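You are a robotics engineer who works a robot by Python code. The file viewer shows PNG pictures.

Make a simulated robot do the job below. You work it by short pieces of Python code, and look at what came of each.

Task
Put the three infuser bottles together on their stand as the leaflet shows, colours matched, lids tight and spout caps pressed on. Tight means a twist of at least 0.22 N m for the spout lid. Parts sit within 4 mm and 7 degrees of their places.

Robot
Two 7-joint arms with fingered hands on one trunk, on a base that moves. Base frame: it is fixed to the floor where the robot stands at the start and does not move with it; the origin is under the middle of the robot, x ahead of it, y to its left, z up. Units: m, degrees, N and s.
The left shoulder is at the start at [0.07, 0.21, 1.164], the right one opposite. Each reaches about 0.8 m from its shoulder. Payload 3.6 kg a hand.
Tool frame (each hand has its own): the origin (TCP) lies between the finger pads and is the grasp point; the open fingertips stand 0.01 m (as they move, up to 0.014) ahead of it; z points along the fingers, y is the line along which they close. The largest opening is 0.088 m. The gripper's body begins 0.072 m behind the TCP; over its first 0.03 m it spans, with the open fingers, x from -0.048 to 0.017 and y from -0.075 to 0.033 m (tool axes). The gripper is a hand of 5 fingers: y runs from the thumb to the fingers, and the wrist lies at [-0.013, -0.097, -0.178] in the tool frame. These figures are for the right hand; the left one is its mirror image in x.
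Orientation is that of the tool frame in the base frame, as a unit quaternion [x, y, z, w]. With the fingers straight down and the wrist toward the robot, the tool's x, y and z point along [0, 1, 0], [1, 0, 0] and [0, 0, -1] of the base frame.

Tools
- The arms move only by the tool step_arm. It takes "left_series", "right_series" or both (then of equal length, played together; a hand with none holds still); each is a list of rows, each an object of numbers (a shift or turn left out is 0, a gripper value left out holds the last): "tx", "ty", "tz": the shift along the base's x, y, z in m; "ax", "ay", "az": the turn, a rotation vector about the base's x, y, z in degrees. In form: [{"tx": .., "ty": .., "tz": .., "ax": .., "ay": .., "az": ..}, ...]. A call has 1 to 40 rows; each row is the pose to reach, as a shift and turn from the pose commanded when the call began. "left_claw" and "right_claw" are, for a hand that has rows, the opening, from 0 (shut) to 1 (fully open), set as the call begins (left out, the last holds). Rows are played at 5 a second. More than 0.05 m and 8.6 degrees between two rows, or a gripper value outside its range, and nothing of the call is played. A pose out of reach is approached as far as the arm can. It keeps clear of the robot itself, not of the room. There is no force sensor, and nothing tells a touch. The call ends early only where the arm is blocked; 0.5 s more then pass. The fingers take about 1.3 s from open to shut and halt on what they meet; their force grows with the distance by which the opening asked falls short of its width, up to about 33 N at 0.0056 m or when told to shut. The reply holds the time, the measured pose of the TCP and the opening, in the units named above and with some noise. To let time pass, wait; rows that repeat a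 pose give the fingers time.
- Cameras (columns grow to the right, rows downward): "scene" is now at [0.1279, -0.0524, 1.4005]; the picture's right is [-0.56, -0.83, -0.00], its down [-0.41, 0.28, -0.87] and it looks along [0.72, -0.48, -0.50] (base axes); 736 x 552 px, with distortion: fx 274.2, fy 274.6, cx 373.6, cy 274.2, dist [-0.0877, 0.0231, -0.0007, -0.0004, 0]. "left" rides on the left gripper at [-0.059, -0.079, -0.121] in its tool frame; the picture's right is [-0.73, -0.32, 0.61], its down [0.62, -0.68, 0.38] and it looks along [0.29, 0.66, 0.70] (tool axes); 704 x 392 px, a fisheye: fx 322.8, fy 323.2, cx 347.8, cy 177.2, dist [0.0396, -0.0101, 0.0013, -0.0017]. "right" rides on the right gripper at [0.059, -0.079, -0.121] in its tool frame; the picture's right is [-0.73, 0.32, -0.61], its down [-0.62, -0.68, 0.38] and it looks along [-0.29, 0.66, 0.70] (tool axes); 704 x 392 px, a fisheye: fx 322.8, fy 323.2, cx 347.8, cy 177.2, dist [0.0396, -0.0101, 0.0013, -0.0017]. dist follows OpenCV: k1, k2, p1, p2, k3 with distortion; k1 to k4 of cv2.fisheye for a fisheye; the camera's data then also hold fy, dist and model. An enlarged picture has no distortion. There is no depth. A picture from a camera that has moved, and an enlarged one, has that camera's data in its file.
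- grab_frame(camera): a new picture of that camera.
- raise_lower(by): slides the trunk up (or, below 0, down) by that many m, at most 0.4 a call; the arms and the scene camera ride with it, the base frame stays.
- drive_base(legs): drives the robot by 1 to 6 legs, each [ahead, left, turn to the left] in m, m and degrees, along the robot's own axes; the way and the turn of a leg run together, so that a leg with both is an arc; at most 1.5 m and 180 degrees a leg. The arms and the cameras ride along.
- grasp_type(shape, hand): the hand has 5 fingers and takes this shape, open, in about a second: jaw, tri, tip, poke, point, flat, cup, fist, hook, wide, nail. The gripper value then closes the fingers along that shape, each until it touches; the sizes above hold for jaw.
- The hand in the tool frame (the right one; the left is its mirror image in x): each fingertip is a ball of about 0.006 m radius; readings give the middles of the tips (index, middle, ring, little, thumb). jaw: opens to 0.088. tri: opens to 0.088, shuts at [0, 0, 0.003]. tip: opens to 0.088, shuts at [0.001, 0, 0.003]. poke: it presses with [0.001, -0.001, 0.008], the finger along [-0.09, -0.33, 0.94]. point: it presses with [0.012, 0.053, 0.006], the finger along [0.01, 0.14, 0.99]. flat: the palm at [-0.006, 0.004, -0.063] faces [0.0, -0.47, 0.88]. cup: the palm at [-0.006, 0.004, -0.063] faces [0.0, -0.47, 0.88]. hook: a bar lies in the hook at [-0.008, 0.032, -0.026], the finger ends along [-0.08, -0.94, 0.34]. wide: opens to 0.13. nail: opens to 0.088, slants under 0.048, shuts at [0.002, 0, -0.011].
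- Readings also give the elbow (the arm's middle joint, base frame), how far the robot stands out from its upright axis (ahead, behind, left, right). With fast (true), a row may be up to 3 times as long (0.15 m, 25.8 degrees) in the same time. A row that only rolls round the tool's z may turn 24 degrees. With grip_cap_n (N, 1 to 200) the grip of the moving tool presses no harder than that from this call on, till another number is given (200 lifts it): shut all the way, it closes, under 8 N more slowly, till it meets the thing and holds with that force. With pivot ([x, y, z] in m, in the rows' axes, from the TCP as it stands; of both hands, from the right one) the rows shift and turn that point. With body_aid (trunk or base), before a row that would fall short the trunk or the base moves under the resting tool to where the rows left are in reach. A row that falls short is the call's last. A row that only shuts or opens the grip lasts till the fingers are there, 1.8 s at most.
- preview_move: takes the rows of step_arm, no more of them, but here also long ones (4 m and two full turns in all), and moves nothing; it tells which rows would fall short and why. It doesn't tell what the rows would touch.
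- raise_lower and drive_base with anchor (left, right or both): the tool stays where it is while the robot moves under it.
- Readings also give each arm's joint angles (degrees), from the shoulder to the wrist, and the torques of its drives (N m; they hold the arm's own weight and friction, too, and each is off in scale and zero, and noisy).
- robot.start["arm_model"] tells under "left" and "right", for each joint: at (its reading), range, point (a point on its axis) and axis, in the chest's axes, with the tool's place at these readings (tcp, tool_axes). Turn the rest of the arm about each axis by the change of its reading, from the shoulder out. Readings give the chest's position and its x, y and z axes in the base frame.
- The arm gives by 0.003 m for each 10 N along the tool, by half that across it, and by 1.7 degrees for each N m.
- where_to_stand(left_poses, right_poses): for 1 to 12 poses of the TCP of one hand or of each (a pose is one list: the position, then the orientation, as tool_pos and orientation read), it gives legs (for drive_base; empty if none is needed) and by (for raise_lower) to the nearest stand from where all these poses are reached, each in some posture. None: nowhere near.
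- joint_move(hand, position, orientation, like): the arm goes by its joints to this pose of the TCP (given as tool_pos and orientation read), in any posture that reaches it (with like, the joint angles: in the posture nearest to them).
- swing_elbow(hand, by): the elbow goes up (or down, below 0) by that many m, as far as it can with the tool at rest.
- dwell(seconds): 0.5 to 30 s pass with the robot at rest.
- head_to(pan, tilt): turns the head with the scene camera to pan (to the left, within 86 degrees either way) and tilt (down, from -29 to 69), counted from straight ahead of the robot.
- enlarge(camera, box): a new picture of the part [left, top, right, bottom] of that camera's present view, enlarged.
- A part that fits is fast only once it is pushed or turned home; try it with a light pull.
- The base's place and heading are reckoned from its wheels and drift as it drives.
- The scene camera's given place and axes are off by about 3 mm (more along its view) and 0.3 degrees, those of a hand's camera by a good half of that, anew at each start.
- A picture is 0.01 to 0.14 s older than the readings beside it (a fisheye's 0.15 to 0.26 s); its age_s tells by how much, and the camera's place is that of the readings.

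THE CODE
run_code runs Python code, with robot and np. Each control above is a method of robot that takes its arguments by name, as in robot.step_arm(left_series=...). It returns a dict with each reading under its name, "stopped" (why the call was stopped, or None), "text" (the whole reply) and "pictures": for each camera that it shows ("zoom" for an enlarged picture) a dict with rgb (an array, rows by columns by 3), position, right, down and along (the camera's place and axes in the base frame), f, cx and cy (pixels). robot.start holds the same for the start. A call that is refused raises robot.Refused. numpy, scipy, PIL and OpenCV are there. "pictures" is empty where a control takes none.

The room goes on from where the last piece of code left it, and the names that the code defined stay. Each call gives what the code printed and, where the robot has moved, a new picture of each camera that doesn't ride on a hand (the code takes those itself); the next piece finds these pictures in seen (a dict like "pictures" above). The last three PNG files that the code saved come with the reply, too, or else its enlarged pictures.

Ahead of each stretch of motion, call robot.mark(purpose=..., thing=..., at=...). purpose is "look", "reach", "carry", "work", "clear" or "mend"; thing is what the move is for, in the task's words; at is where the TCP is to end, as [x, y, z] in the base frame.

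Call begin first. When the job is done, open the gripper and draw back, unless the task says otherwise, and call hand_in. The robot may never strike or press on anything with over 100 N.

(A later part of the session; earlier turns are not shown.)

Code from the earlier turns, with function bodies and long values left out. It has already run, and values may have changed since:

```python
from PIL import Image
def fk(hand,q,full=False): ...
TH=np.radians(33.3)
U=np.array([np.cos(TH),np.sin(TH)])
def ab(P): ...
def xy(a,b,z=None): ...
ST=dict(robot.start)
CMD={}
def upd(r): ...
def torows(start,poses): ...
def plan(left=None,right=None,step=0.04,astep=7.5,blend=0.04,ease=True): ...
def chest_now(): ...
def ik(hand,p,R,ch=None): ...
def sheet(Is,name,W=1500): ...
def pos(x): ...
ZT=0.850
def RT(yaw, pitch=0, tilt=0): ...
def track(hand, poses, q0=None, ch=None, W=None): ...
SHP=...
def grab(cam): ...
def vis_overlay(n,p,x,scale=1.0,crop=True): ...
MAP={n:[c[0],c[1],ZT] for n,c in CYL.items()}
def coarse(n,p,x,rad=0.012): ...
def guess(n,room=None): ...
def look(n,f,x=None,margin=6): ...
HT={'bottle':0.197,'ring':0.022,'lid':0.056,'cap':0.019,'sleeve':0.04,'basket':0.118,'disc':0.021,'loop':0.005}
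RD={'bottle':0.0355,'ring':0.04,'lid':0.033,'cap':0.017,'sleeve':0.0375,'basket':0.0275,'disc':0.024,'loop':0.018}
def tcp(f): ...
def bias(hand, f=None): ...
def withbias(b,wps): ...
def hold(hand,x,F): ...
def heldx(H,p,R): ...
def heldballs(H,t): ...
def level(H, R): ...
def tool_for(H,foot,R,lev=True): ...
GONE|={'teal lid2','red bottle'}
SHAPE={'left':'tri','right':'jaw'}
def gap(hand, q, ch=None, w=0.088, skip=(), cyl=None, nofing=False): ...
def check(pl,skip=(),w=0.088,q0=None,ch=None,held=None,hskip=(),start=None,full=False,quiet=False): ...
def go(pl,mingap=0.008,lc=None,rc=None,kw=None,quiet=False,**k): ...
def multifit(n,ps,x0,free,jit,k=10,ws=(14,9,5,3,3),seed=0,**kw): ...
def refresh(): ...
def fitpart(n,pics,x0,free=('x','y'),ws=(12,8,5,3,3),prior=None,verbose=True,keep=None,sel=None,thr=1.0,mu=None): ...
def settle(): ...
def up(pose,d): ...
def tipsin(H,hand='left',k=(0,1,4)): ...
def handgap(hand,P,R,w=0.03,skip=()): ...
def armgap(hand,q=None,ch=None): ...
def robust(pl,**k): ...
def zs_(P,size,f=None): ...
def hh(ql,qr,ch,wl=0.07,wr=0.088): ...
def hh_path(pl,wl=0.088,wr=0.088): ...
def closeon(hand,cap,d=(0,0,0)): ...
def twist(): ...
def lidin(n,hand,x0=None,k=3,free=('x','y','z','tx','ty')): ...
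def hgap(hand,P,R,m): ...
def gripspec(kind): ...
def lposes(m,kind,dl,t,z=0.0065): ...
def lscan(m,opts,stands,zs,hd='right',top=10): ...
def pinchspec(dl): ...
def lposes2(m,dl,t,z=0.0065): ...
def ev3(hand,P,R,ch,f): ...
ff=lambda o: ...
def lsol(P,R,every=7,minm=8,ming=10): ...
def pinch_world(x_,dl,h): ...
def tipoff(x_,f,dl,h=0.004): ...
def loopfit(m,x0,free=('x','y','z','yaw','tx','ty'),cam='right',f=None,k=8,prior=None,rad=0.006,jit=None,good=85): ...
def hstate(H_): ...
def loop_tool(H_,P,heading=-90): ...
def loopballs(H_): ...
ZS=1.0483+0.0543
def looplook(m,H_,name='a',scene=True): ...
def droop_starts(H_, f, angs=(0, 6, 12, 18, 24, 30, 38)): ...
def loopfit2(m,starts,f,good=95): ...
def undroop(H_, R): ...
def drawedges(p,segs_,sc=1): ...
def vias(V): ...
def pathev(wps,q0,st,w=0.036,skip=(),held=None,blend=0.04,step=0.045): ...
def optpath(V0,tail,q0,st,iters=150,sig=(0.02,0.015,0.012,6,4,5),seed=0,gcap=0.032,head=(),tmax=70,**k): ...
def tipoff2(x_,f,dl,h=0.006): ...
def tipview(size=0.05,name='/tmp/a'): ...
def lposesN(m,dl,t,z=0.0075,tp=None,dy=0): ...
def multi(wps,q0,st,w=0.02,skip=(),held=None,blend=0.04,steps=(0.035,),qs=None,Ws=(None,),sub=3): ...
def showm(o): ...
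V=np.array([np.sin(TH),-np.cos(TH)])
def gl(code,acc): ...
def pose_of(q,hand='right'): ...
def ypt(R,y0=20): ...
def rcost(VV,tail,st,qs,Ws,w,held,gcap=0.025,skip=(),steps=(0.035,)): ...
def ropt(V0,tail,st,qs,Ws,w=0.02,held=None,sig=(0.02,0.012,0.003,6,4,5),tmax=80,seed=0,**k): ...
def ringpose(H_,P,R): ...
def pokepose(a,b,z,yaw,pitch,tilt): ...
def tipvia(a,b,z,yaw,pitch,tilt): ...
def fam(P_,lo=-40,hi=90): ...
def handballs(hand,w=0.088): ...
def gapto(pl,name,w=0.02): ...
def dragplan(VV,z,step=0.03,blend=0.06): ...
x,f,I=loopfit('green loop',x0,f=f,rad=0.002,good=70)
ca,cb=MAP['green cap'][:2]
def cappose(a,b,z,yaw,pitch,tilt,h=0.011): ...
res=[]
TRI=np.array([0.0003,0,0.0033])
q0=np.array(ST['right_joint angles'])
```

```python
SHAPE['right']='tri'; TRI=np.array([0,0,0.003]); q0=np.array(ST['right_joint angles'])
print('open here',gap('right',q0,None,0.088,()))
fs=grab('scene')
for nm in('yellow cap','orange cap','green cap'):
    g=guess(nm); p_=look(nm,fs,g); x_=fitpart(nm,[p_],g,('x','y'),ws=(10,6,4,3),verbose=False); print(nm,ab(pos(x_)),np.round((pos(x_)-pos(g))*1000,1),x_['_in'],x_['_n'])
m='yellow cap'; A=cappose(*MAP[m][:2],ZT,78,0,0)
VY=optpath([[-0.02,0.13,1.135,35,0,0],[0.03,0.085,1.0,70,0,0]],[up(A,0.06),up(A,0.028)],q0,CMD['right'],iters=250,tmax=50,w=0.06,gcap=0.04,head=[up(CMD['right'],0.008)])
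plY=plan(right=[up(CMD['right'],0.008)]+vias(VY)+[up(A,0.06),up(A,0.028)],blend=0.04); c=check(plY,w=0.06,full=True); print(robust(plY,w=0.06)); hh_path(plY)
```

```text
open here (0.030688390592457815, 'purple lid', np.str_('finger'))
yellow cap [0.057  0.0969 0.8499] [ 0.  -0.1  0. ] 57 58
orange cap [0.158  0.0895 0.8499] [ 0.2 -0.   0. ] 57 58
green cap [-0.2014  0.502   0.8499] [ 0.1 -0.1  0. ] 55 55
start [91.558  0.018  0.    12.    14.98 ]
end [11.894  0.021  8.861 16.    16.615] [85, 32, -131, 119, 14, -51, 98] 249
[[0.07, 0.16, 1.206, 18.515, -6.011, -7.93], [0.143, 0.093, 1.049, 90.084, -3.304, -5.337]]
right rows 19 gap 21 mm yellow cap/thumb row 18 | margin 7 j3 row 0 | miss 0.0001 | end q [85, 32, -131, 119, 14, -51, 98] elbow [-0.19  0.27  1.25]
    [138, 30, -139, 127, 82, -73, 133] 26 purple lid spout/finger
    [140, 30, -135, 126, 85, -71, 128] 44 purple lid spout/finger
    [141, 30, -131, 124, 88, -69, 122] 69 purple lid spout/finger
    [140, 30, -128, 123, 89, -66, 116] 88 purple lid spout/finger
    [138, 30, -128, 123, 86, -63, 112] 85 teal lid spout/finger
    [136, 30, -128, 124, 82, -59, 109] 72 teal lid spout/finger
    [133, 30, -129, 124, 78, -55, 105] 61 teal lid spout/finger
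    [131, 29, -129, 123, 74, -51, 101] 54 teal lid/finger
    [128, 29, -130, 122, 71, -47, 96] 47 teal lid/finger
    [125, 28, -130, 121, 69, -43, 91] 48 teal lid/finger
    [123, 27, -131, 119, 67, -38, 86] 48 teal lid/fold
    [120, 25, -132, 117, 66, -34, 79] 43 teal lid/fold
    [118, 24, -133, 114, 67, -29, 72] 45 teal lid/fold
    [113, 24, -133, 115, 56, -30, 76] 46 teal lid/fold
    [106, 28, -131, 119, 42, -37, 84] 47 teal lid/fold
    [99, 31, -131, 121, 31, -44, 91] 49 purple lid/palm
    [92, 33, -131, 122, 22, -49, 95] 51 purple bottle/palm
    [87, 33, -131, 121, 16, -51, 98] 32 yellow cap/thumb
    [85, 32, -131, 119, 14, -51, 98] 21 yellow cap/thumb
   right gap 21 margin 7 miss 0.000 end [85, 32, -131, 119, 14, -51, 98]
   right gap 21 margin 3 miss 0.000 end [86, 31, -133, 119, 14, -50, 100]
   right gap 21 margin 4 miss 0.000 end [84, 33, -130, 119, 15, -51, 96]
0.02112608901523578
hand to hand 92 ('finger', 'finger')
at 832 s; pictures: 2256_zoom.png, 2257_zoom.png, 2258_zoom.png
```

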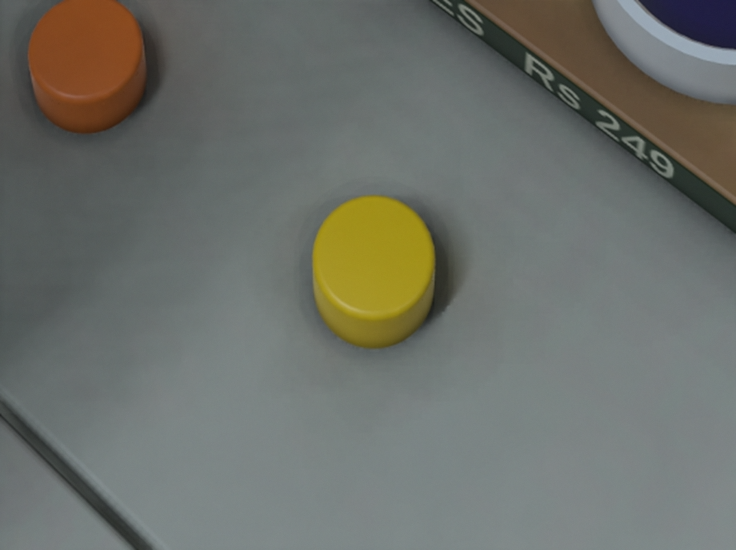

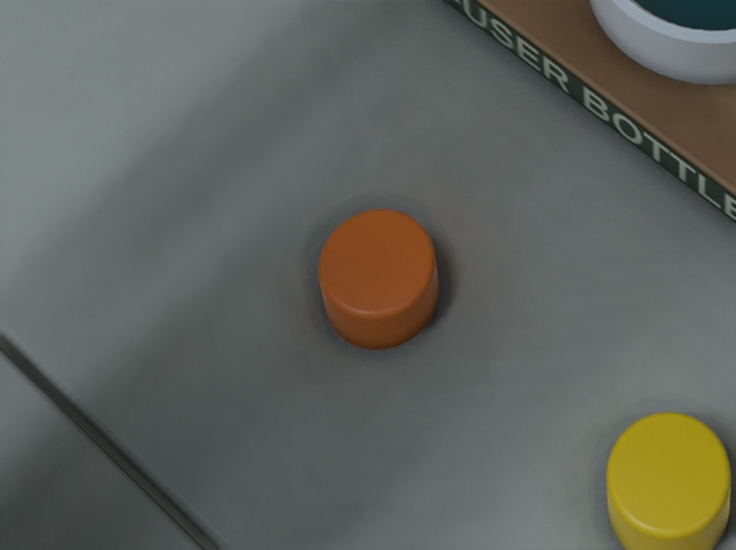

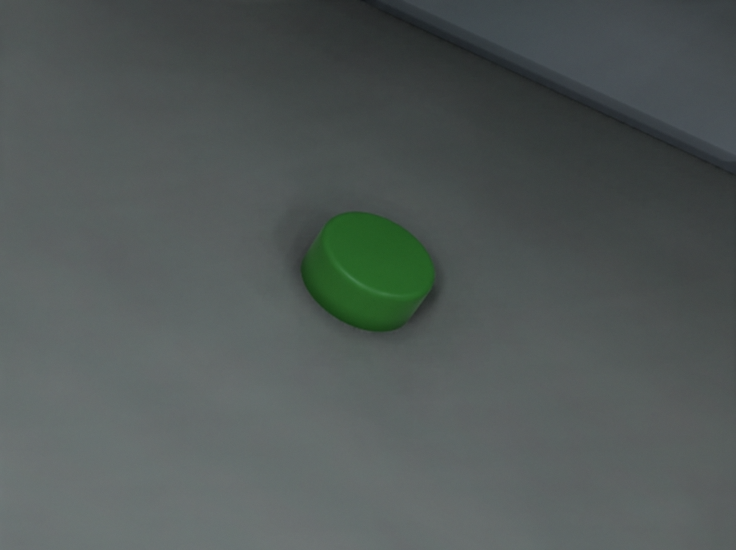

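```python
for VY2 in([[0.05,0.16,1.15,35,-4,-5],[0.095,0.095,1.03,78,-2,-3]],[[0.045,0.17,1.15,40,-4,-5],[0.08,0.10,1.06,80,-2,-5]],[[0.06,0.155,1.155,40,-4,-6],[0.11,0.095,1.04,82,-2,-4]]):
    pl_=plan(right=[up(CMD['right'],0.012)]+vias(VY2)+[up(A,0.06),up(A,0.028)],blend=0.05); print(VY2); c=check(pl_,w=0.06,skip=('yellow cap',)); hh_path(pl_)
    print([ (np.round(t_[0][[2,3,5]]).astype(int).tolist()) for t_ in track('right',pl_['right'])])
    print(robot.preview_move(right_series=torows(CMD['right'],pl_['right']))['text'][:150])
```

```text
[[0.05, 0.16, 1.15, 35, -4, -5], [0.095, 0.095, 1.03, 78, -2, -3]]
right rows 16 gap 22 mm purple lid spout/finger row 1 | margin 6 j3 row 0 | miss 0.0001 | end q [91, 27, -139, 119, 12, -49, 108] elbow [-0.16  0.26  1.27]
hand to hand 127 ('thumb', 'cam')
[[-140, 127, -73], [-139, 129, -71], [-138, 129, -68], [-136, 130, -64], [-135, 130, -61], [-135, 131, -57], [-135, 131, -54], [-135, 130, -51], [-136, 130, -47], [-136, 128, -44], [-137, 126, -41], [-137, 125, -42], [-138, 125, -45], [-139, 123, -48], [-139, 121, -49], [-139, 119, -49]]
every row is in reach
right fingertips at the last pose, as now bent (base frame): [[0.721, -0.47, 0.901], [0.7, -0.487, 0.931], [0.702, -0.501, 0.937
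[[0.045, 0.17, 1.15, 40, -4, -5], [0.08, 0.1, 1.06, 80, -2, -5]]
right rows 16 gap 22 mm purple lid spout/finger row 1 | margin 6 j3 row 0 | miss 0.0001 | end q [89, 29, -137, 119, 13, -49, 105] elbow [-0.17  0.26  1.27]
hand to hand 139 ('finger', 'finger')
[[-141, 127, -73], [-140, 129, -70], [-139, 130, -67], [-138, 130, -63], [-137, 131, -59], [-136, 131, -55], [-136, 131, -51], [-136, 131, -48], [-136, 131, -44], [-136, 130, -40], [-136, 129, -38], [-136, 128, -41], [-136, 127, -45], [-136, 124, -48], [-136, 121, -50], [-137, 119, -49]]
every row is in reach
right fingertips at the last pose, as now bent (base frame): [[0.721, -0.47, 0.901], [0.7, -0.487, 0.931], [0.702, -0.501, 0.937
[[0.06, 0.155, 1.155, 40, -4, -6], [0.11, 0.095, 1.04, 82, -2, -4]]
right rows 16 gap 22 mm purple lid spout/finger row 1 | margin 6 j3 row 0 | miss 0.0001 | end q [89, 29, -137, 119, 13, -49, 105] elbow [-0.17  0.26  1.27]
hand to hand 121 ('finger', 'finger')
[[-140, 127, -73], [-139, 128, -70], [-137, 129, -67], [-136, 130, -63], [-135, 130, -60], [-134, 129, -56], [-134, 129, -52], [-134, 128, -48], [-135, 127, -44], [-135, 125, -40], [-135, 123, -36], [-135, 123, -39], [-136, 124, -44], [-136, 123, -48], [-137, 121, -50], [-137, 119, -49]]
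every row is in reach
right fingertips at the last pose, as now bent (base frame): [[0.721, -0.47, 0.901], [0.7, -0.487, 0.931], [0.702, -0.501, 0.937
at 832 s; pictures: scene
```

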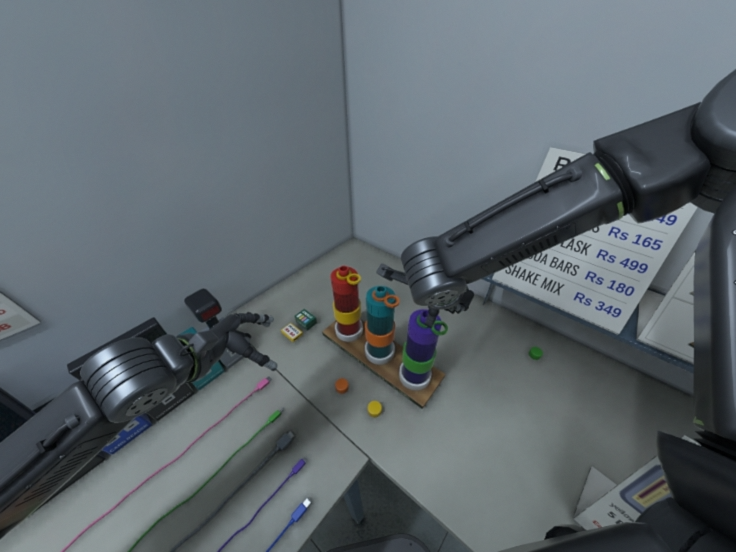

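```python
VY=[[0.045,0.17,1.155,40,-4,-5],[0.08,0.10,1.06,80,-2,-5]]
plY=plan(right=[up(CMD['right'],0.018)]+vias(VY)+[up(A,0.06),up(A,0.022)],blend=0.05); c=check(plY,w=0.088); assert c['gap']>0.012
robot.mark(purpose='reach',thing='yellow spout cap',at=[float(v) for v in A[0]])
upd(robot.grasp_type(shape='tri',hand='right')); SHAPE['right']='tri'
r=go(plY,rc=0.60,w=0.055,mingap=0.010); settle(); twist(); print(ST['right_fingertips'])
def capfit(m,x0,f=None,free=('x','y','z'),k=6,cam='right',prior=None,rad=0.004):
    f=f or grab(cam); g={'tx':0,'ty':0,**{k_:v for k_,v in x0.items() if k_ in('x','y','z','tx','ty')}}; p_=look(m,f,g,margin=22); rng=np.random.default_rng(1); best=None
    S_=[g]+([coarse(m,p_,g,rad)] if rad else []); S_+=[{**S_[-1],'x':S_[-1]['x']+rng.normal()*0.001,'y':S_[-1]['y']+rng.normal()*0.001,'z':S_[-1]['z']+rng.normal()*0.001} for i in range(k)]
    for s_ in S_:
        x_=fitpart(m,[p_],{k_:s_[k_] for k_ in g},free,ws=(16,10,6,4,3),prior={'z':0.004,'tx':0.1,'ty':0.1,**(prior or {})},verbose=False)
        if best is None or x_['_in']>best['_in']: best=x_
    x_=best; print(' ',cam,m,ab(pos(x_)),'lean',np.round(np.degrees([x_['tx'],x_['ty']]),1),'in %d/%d'%(x_['_in'],x_['_n']),{k_:round(float(v),2) for k_,v in x_['_sd'].items()}); return x_,f,vis_overlay(m,p_,x_)
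x,f,I=capfit(m,guess(m)); p,R=tcp(f); print('cap foot in tool',np.round(R.inv().apply(pos(x)-p)*1000,1))
sheet([Image.fromarray(f['rgb']),I,zs_(pos(x)+[0,0,0.02],0.14)],'/tmp/a')
```

```text
right rows 17 gap 26 mm table/finger row 16 | margin 6 j3 row 0 | miss 0.0001 | end q [88, 29, -136, 118, 12, -49, 105] elbow [-0.17  0.26  1.26]
right rows 17 gap 15 mm yellow cap/thumb row 16 | margin 6 j3 row 0 | miss 0.0001 | end q [88, 29, -136, 118, 12, -49, 105] elbow [-0.17  0.26  1.26]
t 836.3 stopped=None
 left p [ 0.7576 -0.3046  1.1212] err(mm) [ 1.  -1.1  1.2] aerr [ 0.1 -0.   0. ] w 0.0867 q [23, 54, -26, 140, 43, -65, 86] elb [0.52 0.06 1.13]
 right p [ 0.6995 -0.4788  0.8867] err(mm) [-0.3  0.4  0.8] aerr [0.1 0.3 0.2] w 0.0535 q [80, 35, -126, 118, 15, -52, 92] elb [ 0.57 -0.77  1.23]
NOTE ["right joints allow a turn about the tool's z of: [90.0, -340.0]"]
 left err [ 1.  -1.   1.1] aerr [0.18 0.05 0.02] wrist [-0.3, 0.63, -0.01] | right err [-0.1  0.3  0.8] aerr [0.01 0.41 0.08] wrist [-0.26, 0.06, -0.1] |
[[0.0074, 0.0324, 0.0036], [-0.0083, 0.0335, 0.0042], [-0.0206, -0.0059, -0.046], [-0.0303, -0.0075, -0.0527], [-0.0003, -0.0335, 0.0028]]
  right yellow cap [0.0566 0.0962 0.8499] lean [0. 0.] in 52/58 {'x': 0.07, 'y': 0.03, 'z': 0.11}
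cap foot in tool [-0.7 -0.5 37.1]
at 837 s; pictures: scene, a.png
```

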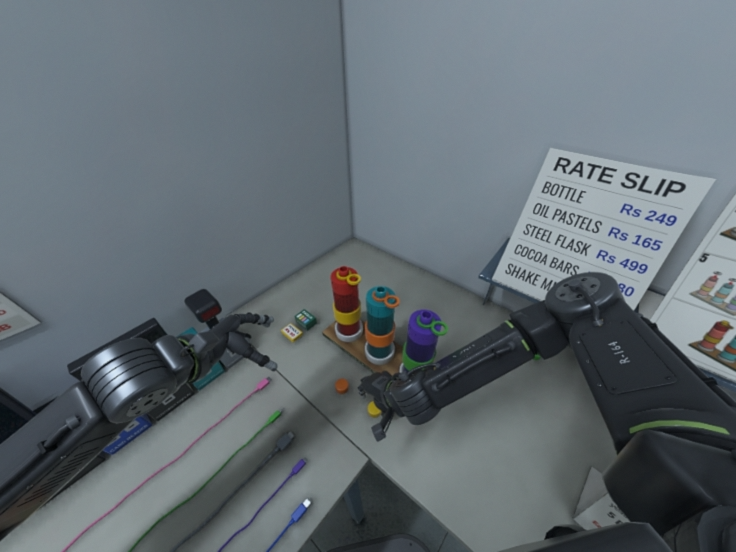

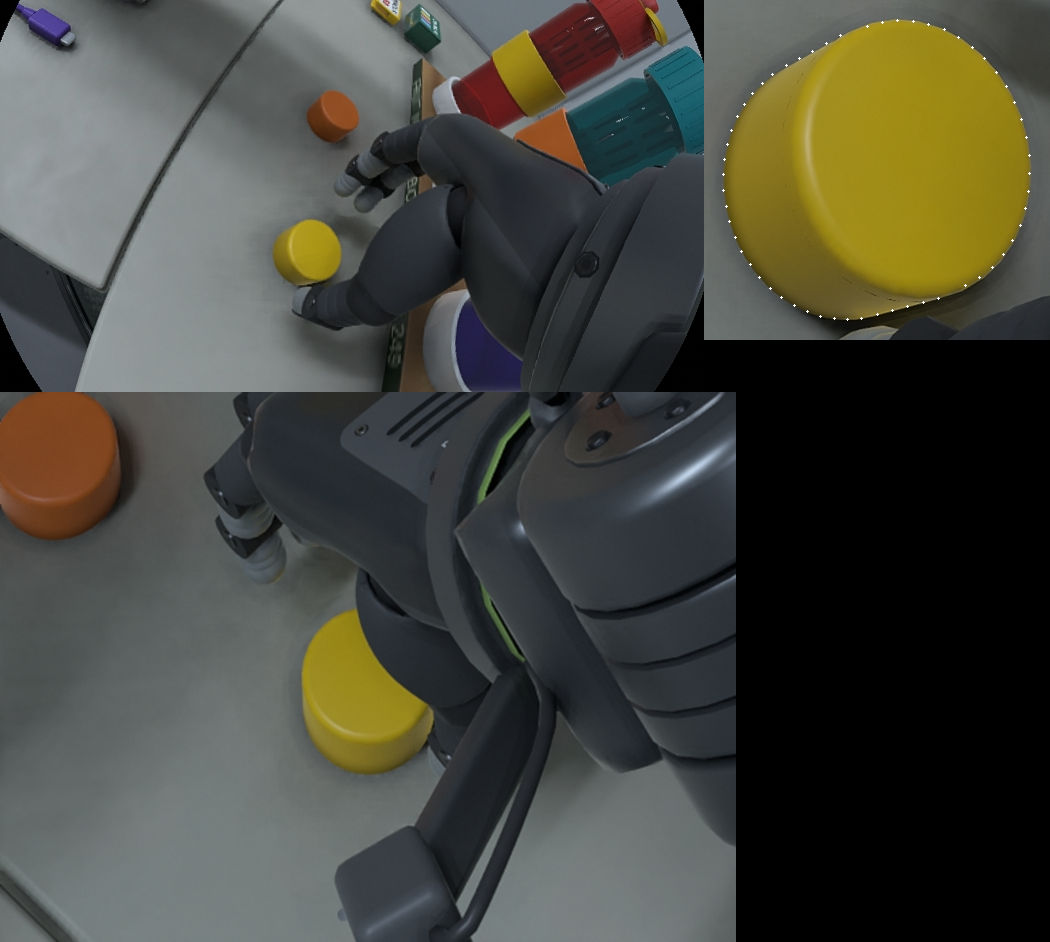

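```python
p,R=tcp(f); d=pos(x)-p-R.apply([-0.0004,0.0008,0.015]); p,R=CMD['right']
r=go({'right':[(p+d*[1,1,0.4],R),(p+d*[1,1,0.8],R),(p+d,R)]},w=0.055,skip=('yellow cap','table')); twist()
closeon('right',12); print(ST['right_fingertips'],ST['right_width'])
x,f,I=capfit(m,x,free=('x','y','z')); HC=hold('right',x,{'right':f}); print(np.round(HC['c']*1000,1)); tipsin(HC,'right')
sheet([Image.fromarray(f['rgb']),I,zs_(pos(x)+[0,0,0.02],0.14)],'/tmp/a')
```

```text
right rows 3 gap 22 mm yellow cap/fold row 2 | margin 21 j3 row 2 | miss 0.0000 | end q [76, 34, -126, 114, 11, -50, 94] elbow [-0.2   0.27  1.21]
t 837.8 stopped=None
 left p [ 0.7576 -0.3046  1.1213] err(mm) [ 1.  -1.1  1.3] aerr [-0.1 -0.1  0.2] w 0.0867 q [23, 54, -26, 140, 43, -65, 86] elb [0.53 0.06 1.12]
 right p [ 0.6989 -0.4795  0.8629] err(mm) [ 0.3  0.5 -0.9] aerr [0.  0.4 0.1] w 0.0535 q [77, 34, -127, 115, 12, -51, 94] elb [ 0.58 -0.76  1.22]
NOTE ["right joints allow a turn about the tool's z of: [90.0, -340.0]"]
 left err [ 1.  -1.1  1.3] aerr [-0.07 -0.15  0.19] wrist [-0.27, 0.66, -0.01] | right err [ 0.3  0.5 -0.9] aerr [0.01 0.41 0.08] wrist [-0.33, 0.09, -0.07] |
right closed: t 840.1 tips y [ 0.0181  0.017  -0.0197] torq [11.09, 0.84, 4.13, 1.97, -0.27, 0.04, -0.07] None
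[[0.0069, 0.0181, 0.0034], [-0.0077, 0.017, 0.0031], [-0.02, -0.0063, -0.0515], [-0.0292, -0.0061, -0.0575], [-0.001, -0.0197, 0.0019]] 0.0252
  right yellow cap [0.0546 0.0959 0.8503] lean [0. 0.] in 29/37 {'x': 0.1, 'y': 0.03, 'z': 0.14}
[ 0.4 -1.4 12.7]
tips: height [ 9.2  9.5 10.9] radius [20.6 20.2 18.2]
at 840 s; pictures: scene, a.png
```

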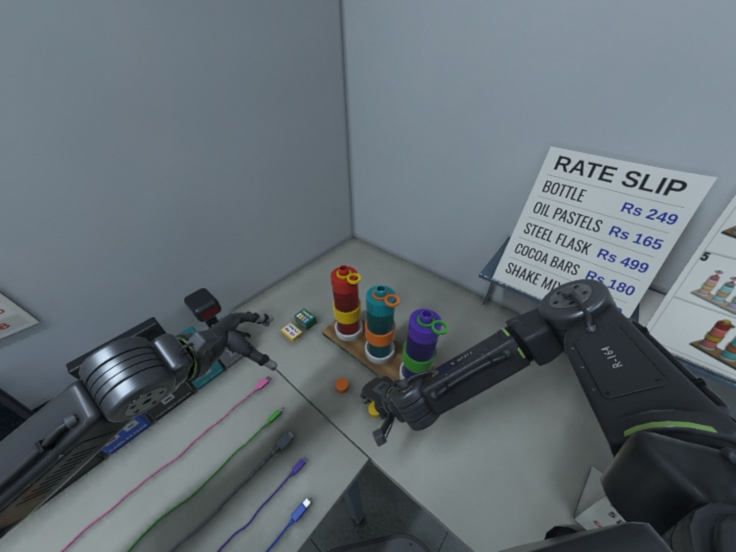

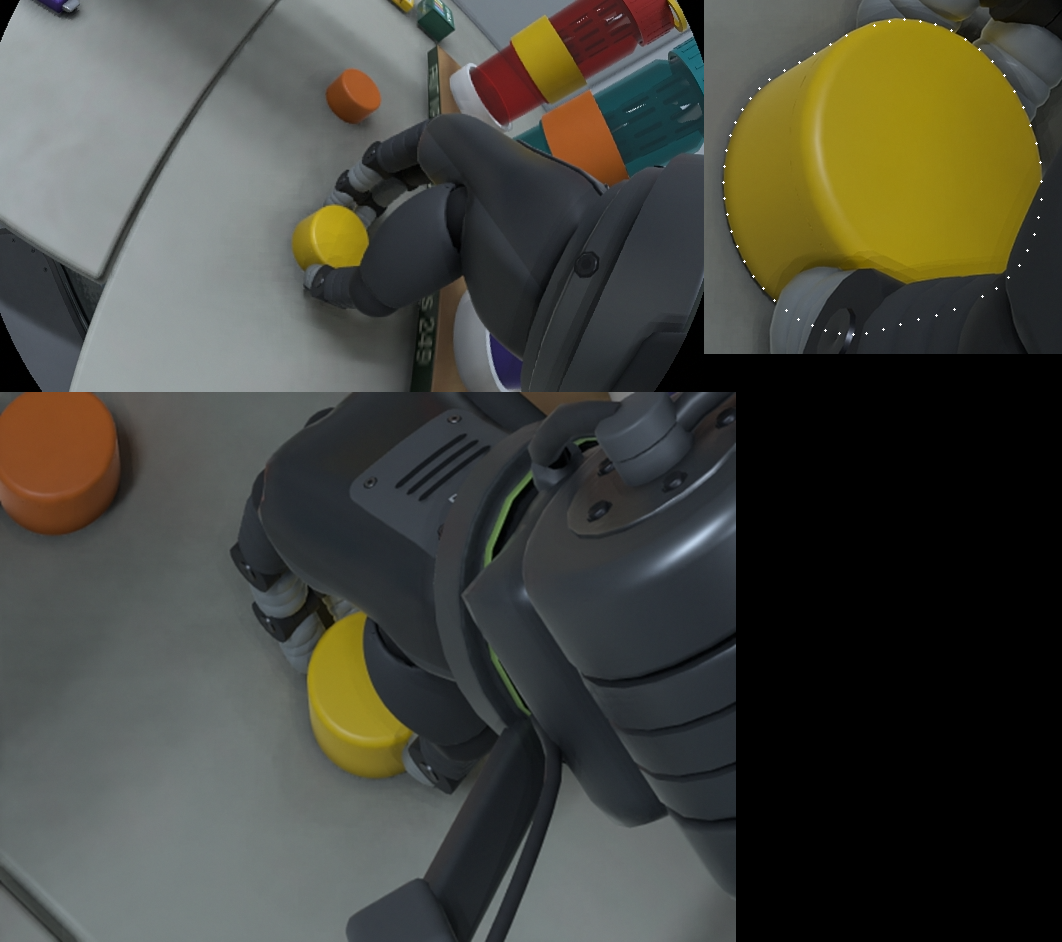

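```python
GONE.add('yellow cap'); refresh(); HB=heldballs(HC,'cap'); q0=np.array(ST['right_joint angles'])
Bh=tool_for(HC,xy(0.2587,0.225,ZS+0.008),RT(85,0,0))
VC=optpath([[0.09,0.10,1.02,80,0,0],[0.17,0.15,1.15,83,0,0]],[up(Bh,0.02),Bh],q0,CMD['right'],iters=200,tmax=35,w=0.03,held=HB,gcap=0.04,head=[up(CMD['right'],0.03)],sig=(0.02,0.015,0.012,4,0,0))
plC=plan(right=[up(CMD['right'],0.03)]+vias(VC)+[up(Bh,0.02),Bh],blend=0.05); c=check(plC,w=0.03,held={'right':HB},hskip=('table',),skip=('table',),full=True); print(robust(plC,w=0.03,skip=('table',))); hh_path(plC)
```

```text
start [14.567  0.011 18.359 10.    13.436]
end [13.608  0.011 21.87  10.    15.551] [102, 21, -108, 71, 95, -45, 16] 199
[[0.143, 0.075, 0.959, 74.245, 0.0, 0.0], [0.236, 0.159, 1.163, 81.777, 0.0, 0.0]]
right rows 13 gap 11 mm red lid spout/thumb row 12 | margin 20 j3 row 0 | miss 0.0000 | end q [101, 21, -108, 71, 95, -45, 16] elbow [-0.13  0.24  1.34] | held gap 7 red lid spout row 12
    [80, 35, -126, 118, 14, -52, 93] 46 green sleeve/palm
    [84, 31, -124, 118, 22, -54, 92] 48 orange cap/finger
    [87, 27, -122, 116, 29, -55, 91] 58 orange sleeve/fold
    [91, 24, -120, 113, 36, -54, 89] 59 teal bottle/fold
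    [95, 23, -118, 111, 43, -52, 84] 54 teal lid/fold
    [100, 24, -117, 108, 51, -50, 78] 49 teal lid/fold
    [104, 24, -116, 105, 60, -47, 70] 47 teal lid/fold
    [107, 24, -115, 101, 69, -46, 61] 51 red lid/finger
    [109, 23, -113, 95, 78, -46, 51] 49 red lid/finger
    [109, 22, -111, 88, 86, -47, 39] 48 red lid spout/finger
    [106, 22, -109, 78, 92, -47, 25] 35 red lid spout/finger
    [103, 21, -107, 71, 96, -46, 16] 24 red lid spout/thumb
    [101, 21, -108, 71, 95, -45, 16] 11 red lid spout/thumb
   right gap 11 margin 20 miss 0.000 end [101, 21, -108, 71, 95, -45, 16]
   right gap 11 margin 16 miss 0.000 end [105, 20, -113, 71, 100, -42, 16]
   right gap 11 margin 24 miss 0.000 end [98, 21, -102, 71, 90, -49, 17]
0.011153644273175799
hand to hand 56 ('thumb', 'cam')
at 840 s; pictures: none, as the robot has not moved
```

```python
VC=[[0.105,0.095,1.0,79,0,0],[0.185,0.155,1.16,82,0,0]]
plC=plan(right=[up(CMD['right'],0.03)]+vias(VC)+[up(Bh,0.022),Bh],blend=0.05); assert hh_path(plC)>0.06
c=check(plC,w=0.03,held={'right':HB},hskip=('table','red lid'),skip=('table','red lid')); assert c['gap']>0.02
robot.mark(purpose='carry',thing='yellow spout cap',at=[float(v) for v in Bh[0]-[0,0,0.023]])
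r=go(plC,w=0.03,held={'right':HB},hskip=('table',),skip=('table',),mingap=0.005); settle(); twist(); print(ST['right_fingertips'],ST['right_width'])
CB={'yellow cap':'red','orange cap':'teal','green cap':'purple'}
def caplook(m,H_,name='/tmp/a',free=('x','y','z','tx','ty'),rad=0.002):
    f=grab('right'); x,f,I=capfit(m,heldx(H_,*tcp(f)),f=f,free=free,rad=rad); H2=hold('right',x,{'right':f}); print('  in tool',np.round(H2['c']*1000,1),np.round(H2['ax'],3)); tipsin(H2,'right'); n=CB[m]+' lid'
    xs,_,I2,_=lidin(n,'right',free=('x','y','z')); print('  spout minus cap (a,b) %s, cap foot over the lid top %.1f'%(np.round((ab(pos(xs))-ab(pos(x)))[:2]*1000,1),(x['z']-xs['z']-0.0343)*1000))
    sheet([Image.fromarray(f['rgb']),I,I2,zs_(pos(x),0.09)],name); return x,xs,H2,f
x,xs,HC2,f=caplook(m,HC)
```

```text
hand to hand 109 ('thumb', 'cam')
right rows 13 gap 26 mm yellow loop eye/thumb row 12 | margin 20 j3 row 0 | miss 0.0001 | end q [104, 20, -112, 71, 99, -43, 16] elbow [-0.13  0.23  1.35] | held gap 23 yellow loop row 12
right rows 13 gap 11 mm red lid spout/thumb row 12 | margin 20 j3 row 0 | miss 0.0001 | end q [104, 20, -112, 71, 99, -43, 16] elbow [-0.13  0.23  1.35] | held gap 7 red lid spout row 12
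t 843.3 stopped=None
 left p [ 0.7574 -0.3042  1.1212] err(mm) [ 0.8 -0.7  1.2] aerr [ 0.1 -0.2  0.1] w 0.0867 q [23, 54, -26, 140, 43, -65, 87] elb [0.52 0.06 1.12]
 right p [ 0.9414 -0.4789  1.1232] err(mm) [ 1.1 -1.7 -0.1] aerr [-0.1 -0.   0.1] w 0.0247 q [103, 20, -110, 71, 97, -44, 17] elb [ 0.62 -0.7   1.35]
NOTE ["right joints allow a turn about the tool's z of: [90.0, -50.0]"]
 left err [ 1.1 -0.8  1.2] aerr [ 0.   -0.13  0.01] wrist [-0.31, 0.7, -0.02] | right err [-0.2 -0.3 -1.4] aerr [-0.06 -0.01  0.14] wrist [-0.01, 0.49, -0.06] |
[[0.0069, 0.0181, 0.0034], [-0.0084, 0.0159, 0.0031], [-0.0203, -0.0032, -0.0553], [-0.0307, -0.0045, -0.0594], [-0.001, -0.0197, 0.0019]] 0.0247
  right yellow cap [0.2579 0.2241 1.1094] lean [-0.3  2.7] in 35/39 {'x': 0.27, 'y': 0.05, 'z': 0.23, 'tx': 15.66, 'ty': 5.63}
  in tool [ 0.6 -1.3 13. ] [ 0.044  0.012 -0.999]
tips: height [10.1  9.7 10.8] radius [20.2 19.5 18.6]
  right red lid room [0.2578 0.2242 1.0484] grip point in tool [ 0.5 -1.2 49. ] lean [0. 0.] in 44/59
  spout minus cap (a,b) [-0.1  0.1], cap foot over the lid top 26.7
at 844 s; pictures: scene, a.png
```

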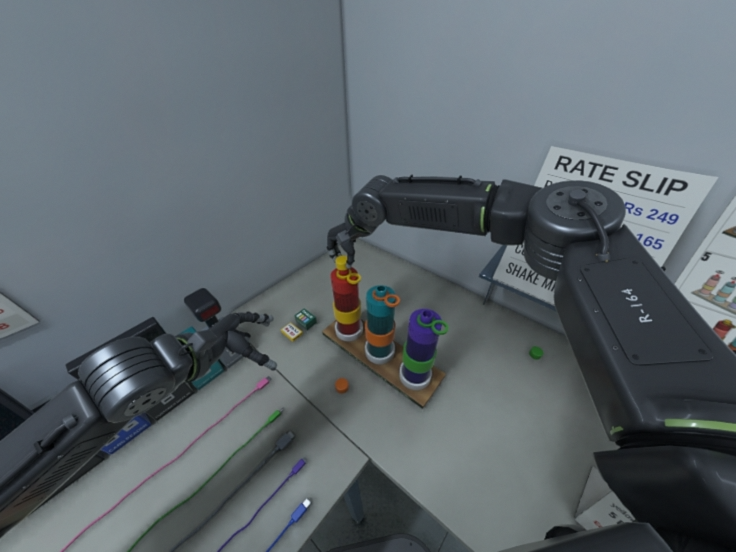

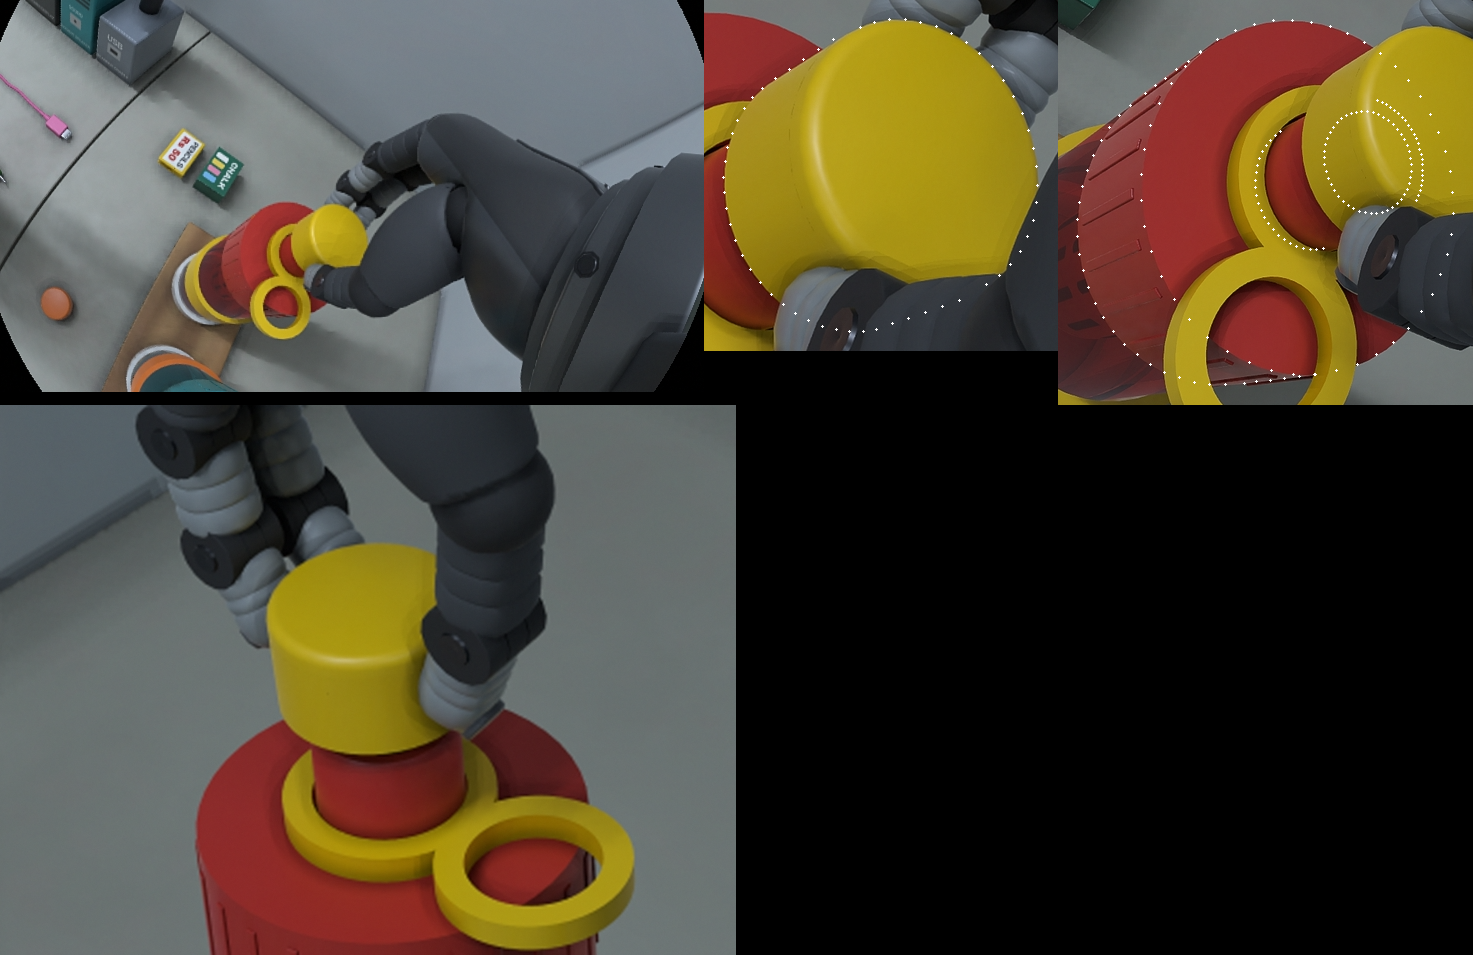

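```python
xc,fs,Ic=capfit(m,x,cam='scene',free=('x','y','z','tx','ty'),rad=0.003,prior={'z':0.002})
xl_=multifit('red lid',[look('red lid',fs,guess('red lid'),margin=10)],{'tx':0,'ty':0,**guess('red lid')},('x','y'),dict(x=0.001,y=0.001),k=3,ws=(10,6,4,3))
print('scene: spout minus cap',np.round((ab(pos(xl_))-ab(pos(xc)))*1000,1)); Ic.save('/tmp/a.png')
def force(t0,hand='right'):
    q=np.array(ST[hand+'_joint angles']); pp,RR,P_,A_=fk(hand,q,True); ch=chest_now(); J=np.cross(A_,pp-P_)@ch[1].T; dt=np.array(ST[hand+'_joint torques'])-t0; wt=1/np.array([0.7,0.7,0.5,0.5,0.1,0.1,0.08])
    F=np.linalg.lstsq(J*wt[:,None],dt*wt,rcond=None)[0]; Fz=(J[:,2]*wt)@(dt*wt)/((J[:,2]*wt)@(J[:,2]*wt))
    print('  hand pushes with (a,b,z) %s N; only down: %.1f N; dt %s'%(np.round([F[:2]@U,F[:2]@V,F[2]],1),-Fz,np.round(dt,2))); return F
```

```text
scene yellow cap [0.2593 0.2249 1.1094] lean [-1.   2.3] in 41/41 {'x': 0.9, 'y': 0.16, 'z': 0.66, 'tx': 8.55, 'ty': 11.08}
[50, 50, 50] 72 0.59
scene: spout minus cap [ -0.2   0.2 -61.1]
at 844 s; pictures: a.png
```

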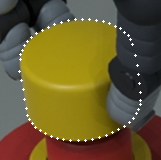

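```python
b=bias('right',f); p,R=tcp(f); foot=pos(x); dd=(pos(xs)-pos(x))*[1,1,0]
Rl=level(HC2,R); ZLc=xs['z']+0.0343
def cpose(h): return ringpose(HC2,np.r_[(foot+dd)[:2],ZLc+h],Rl)
r=go({'right':withbias(b,[cpose(0.024),cpose(0.022),cpose(0.022)])},w=0.03,skip=('red lid','disc1')); twist(); TQ0=np.array(ST['right_joint torques']); print(TQ0)
x,xs,HC3,f=caplook(m,HC2)
```

```text
right rows 3 gap 21 mm yellow loop eye/thumb row 1 | margin 37 j3 row 0 | miss 0.0000 | end q [102, 21, -109, 71, 99, -42, 15] elbow [-0.13  0.24  1.34]
t 844.8 stopped=None
 left p [ 0.7577 -0.3042  1.121 ] err(mm) [ 1.1 -0.7  1. ] aerr [-0.   0.1  0.1] w 0.0867 q [22, 54, -27, 140, 42, -65, 87] elb [0.52 0.06 1.13]
 right p [ 0.9402 -0.4785  1.119 ] err(mm) [-0.1 -0.6  0.4] aerr [ 0.1 -0.   0.1] w 0.0247 q [102, 21, -110, 71, 98, -42, 16] elb [ 0.62 -0.7   1.35]
NOTE ["right joints allow a turn about the tool's z of: [90.0, -50.0]"]
 left err [ 1.1 -0.7  1. ] aerr [-0.    0.08  0.09] wrist [-0.26, 0.63, -0.04] | right err [-0.1 -0.6  0.4] aerr [ 0.12 -0.01  0.13] wrist [0.01, 0.53, -0.05] |
[15.9  -0.01  5.2  -1.24  0.01  0.53 -0.05]
  right yellow cap [0.2586 0.2247 1.1058] lean [ 0.1 -0.2] in 35/39 {'x': 0.27, 'y': 0.06, 'z': 0.23, 'tx': 15.66, 'ty': 5.53}
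  in tool [ 0.6 -1.3 13.1] [ 0.045  0.012 -0.999]
tips: height [10.2  9.7 10.8] radius [20.1 19.5 18.7]
  right red lid room [0.2584 0.2233 1.0481] grip point in tool [ 0.3 -2.  45.8] lean [0. 0.] in 47/52
  spout minus cap (a,b) [-0.2 -1.3], cap foot over the lid top 23.5
at 845 s; pictures: scene, a.png
```

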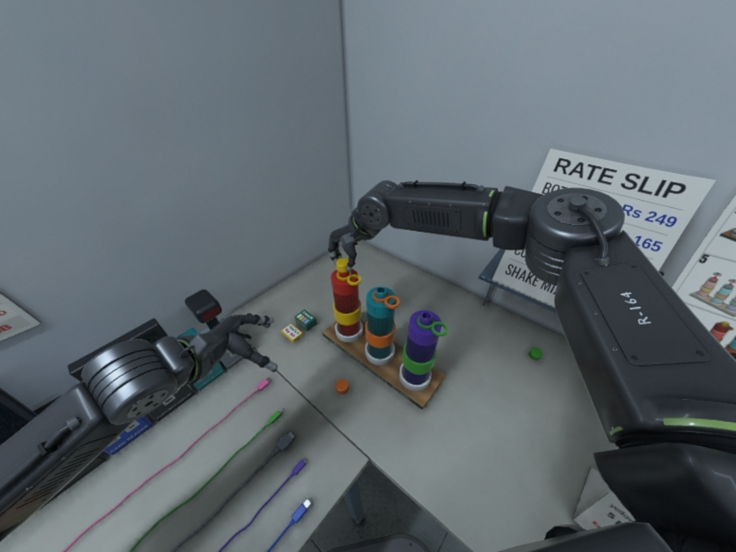

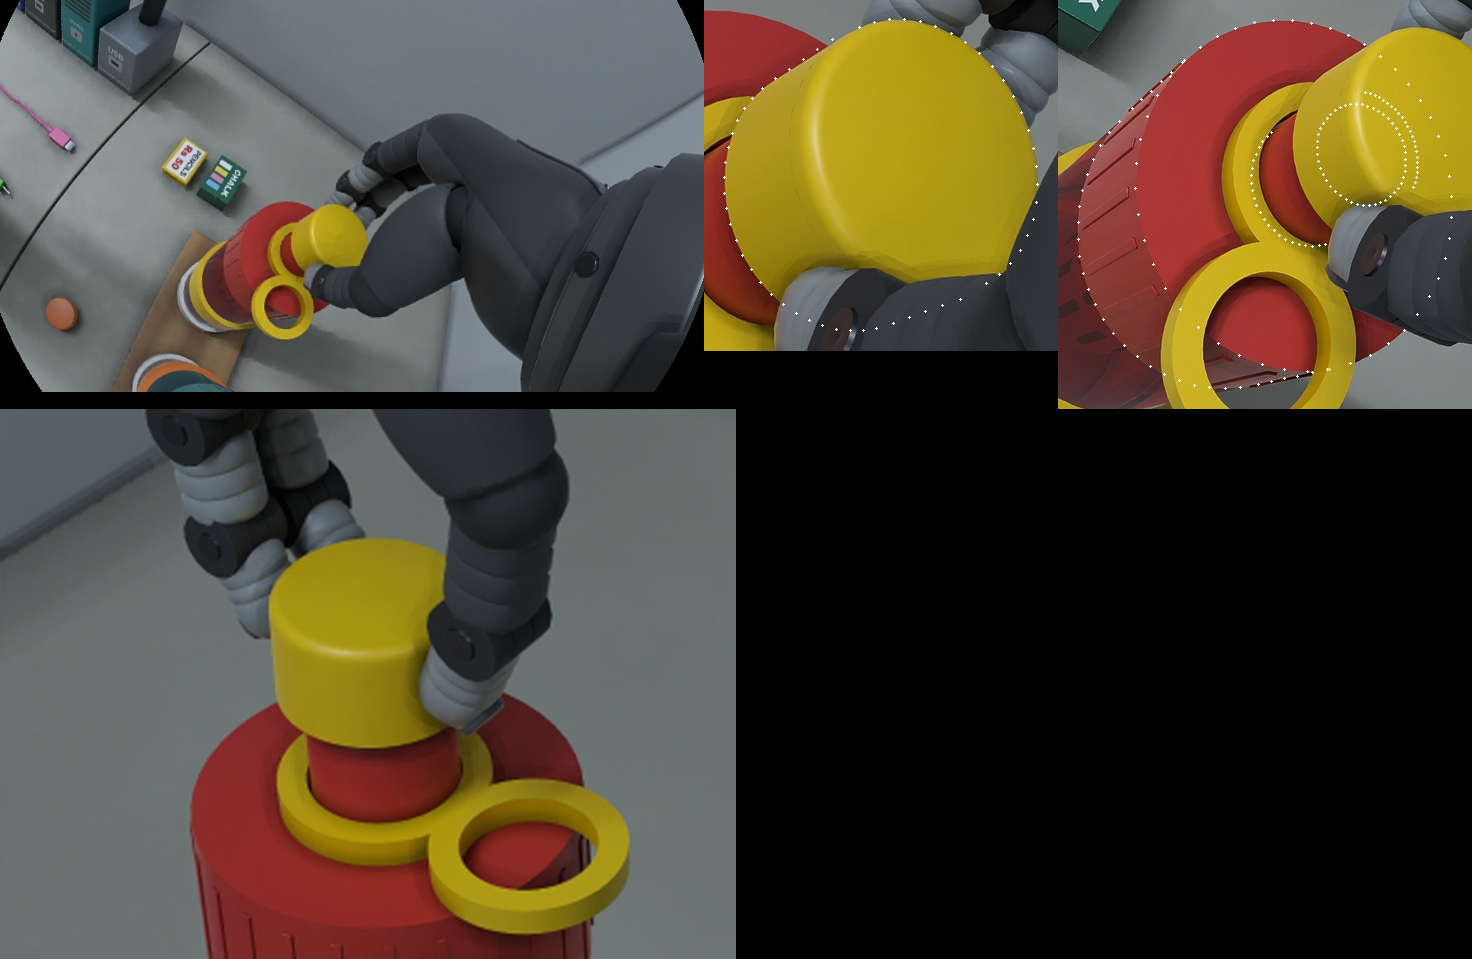

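```python
dd=(pos(xs)-pos(x))*[0.7,0.7,0]; p,R=CMD['right']
r=go({'right':[(p+dd+[0,0,-z_],R) for z_ in(0.001,0.0035,0.0065,0.009,0.009)]},w=0.03,skip=('red lid','disc1','yellow loop')); twist(); force(TQ0); print(ST['right_fingertips'])
x,xs,HC4,f=caplook(m,HC3)
```

```text
right rows 5 gap 27 mm red basket/thumb row 3 | margin 37 j3 row 3 | miss 0.0000 | end q [100, 21, -110, 71, 98, -41, 15] elbow [-0.13  0.24  1.34]
t 845.9 stopped=None
 left p [ 0.7577 -0.3043  1.1211] err(mm) [ 1.1 -0.8  1.1] aerr [-0.   0.1  0.1] w 0.0867 q [22, 54, -27, 140, 42, -65, 87] elb [0.52 0.06 1.13]
 right p [ 0.9406 -0.4782  1.1088] err(mm) [ 0.9 -1.  -0.8] aerr [ 0.1 -0.   0.1] w 0.0240 q [101, 21, -110, 71, 98, -41, 16] elb [ 0.62 -0.7   1.34]
NOTE ["right joints allow a turn about the tool's z of: [100.0, -50.0]"]
 left err [ 1.1 -0.8  1.1] aerr [-0.    0.08  0.09] wrist [-0.25, 0.6, -0.04] | right err [ 0.9 -1.  -0.8] aerr [ 0.12 -0.01  0.13] wrist [0.02, 0.55, -0.11] |
  hand pushes with (a,b,z) [ 0.3  0.1 -0.3] N; only down: 0.0 N; dt [-0.3  -0.02  0.06 -0.25  0.01  0.02 -0.06]
[[0.007, 0.0181, 0.004], [-0.0084, 0.0159, 0.0031], [-0.0203, -0.0032, -0.0553], [-0.0307, -0.0045, -0.0594], [-0.001, -0.0197, 0.0019]]
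  right yellow cap [0.2584 0.2245 1.0955] lean [ 0.6 -0.3] in 34/39 {'x': 0.28, 'y': 0.06, 'z': 0.25, 'tx': 15.56, 'ty': 5.8}
  in tool [ 0.5 -1.5 13.2] [ 0.039  0.02  -0.999]
tips: height [ 9.8 10.1 10.8] radius [20.3 19.5 18.6]
  right red lid room [0.2586 0.2251 1.0457] grip point in tool [-1.2 -1.6 37.9] lean [0. 0.] in 47/50
  spout minus cap (a,b) [0.1 0.5], cap foot over the lid top 15.5
at 846 s; pictures: scene, a.png
```

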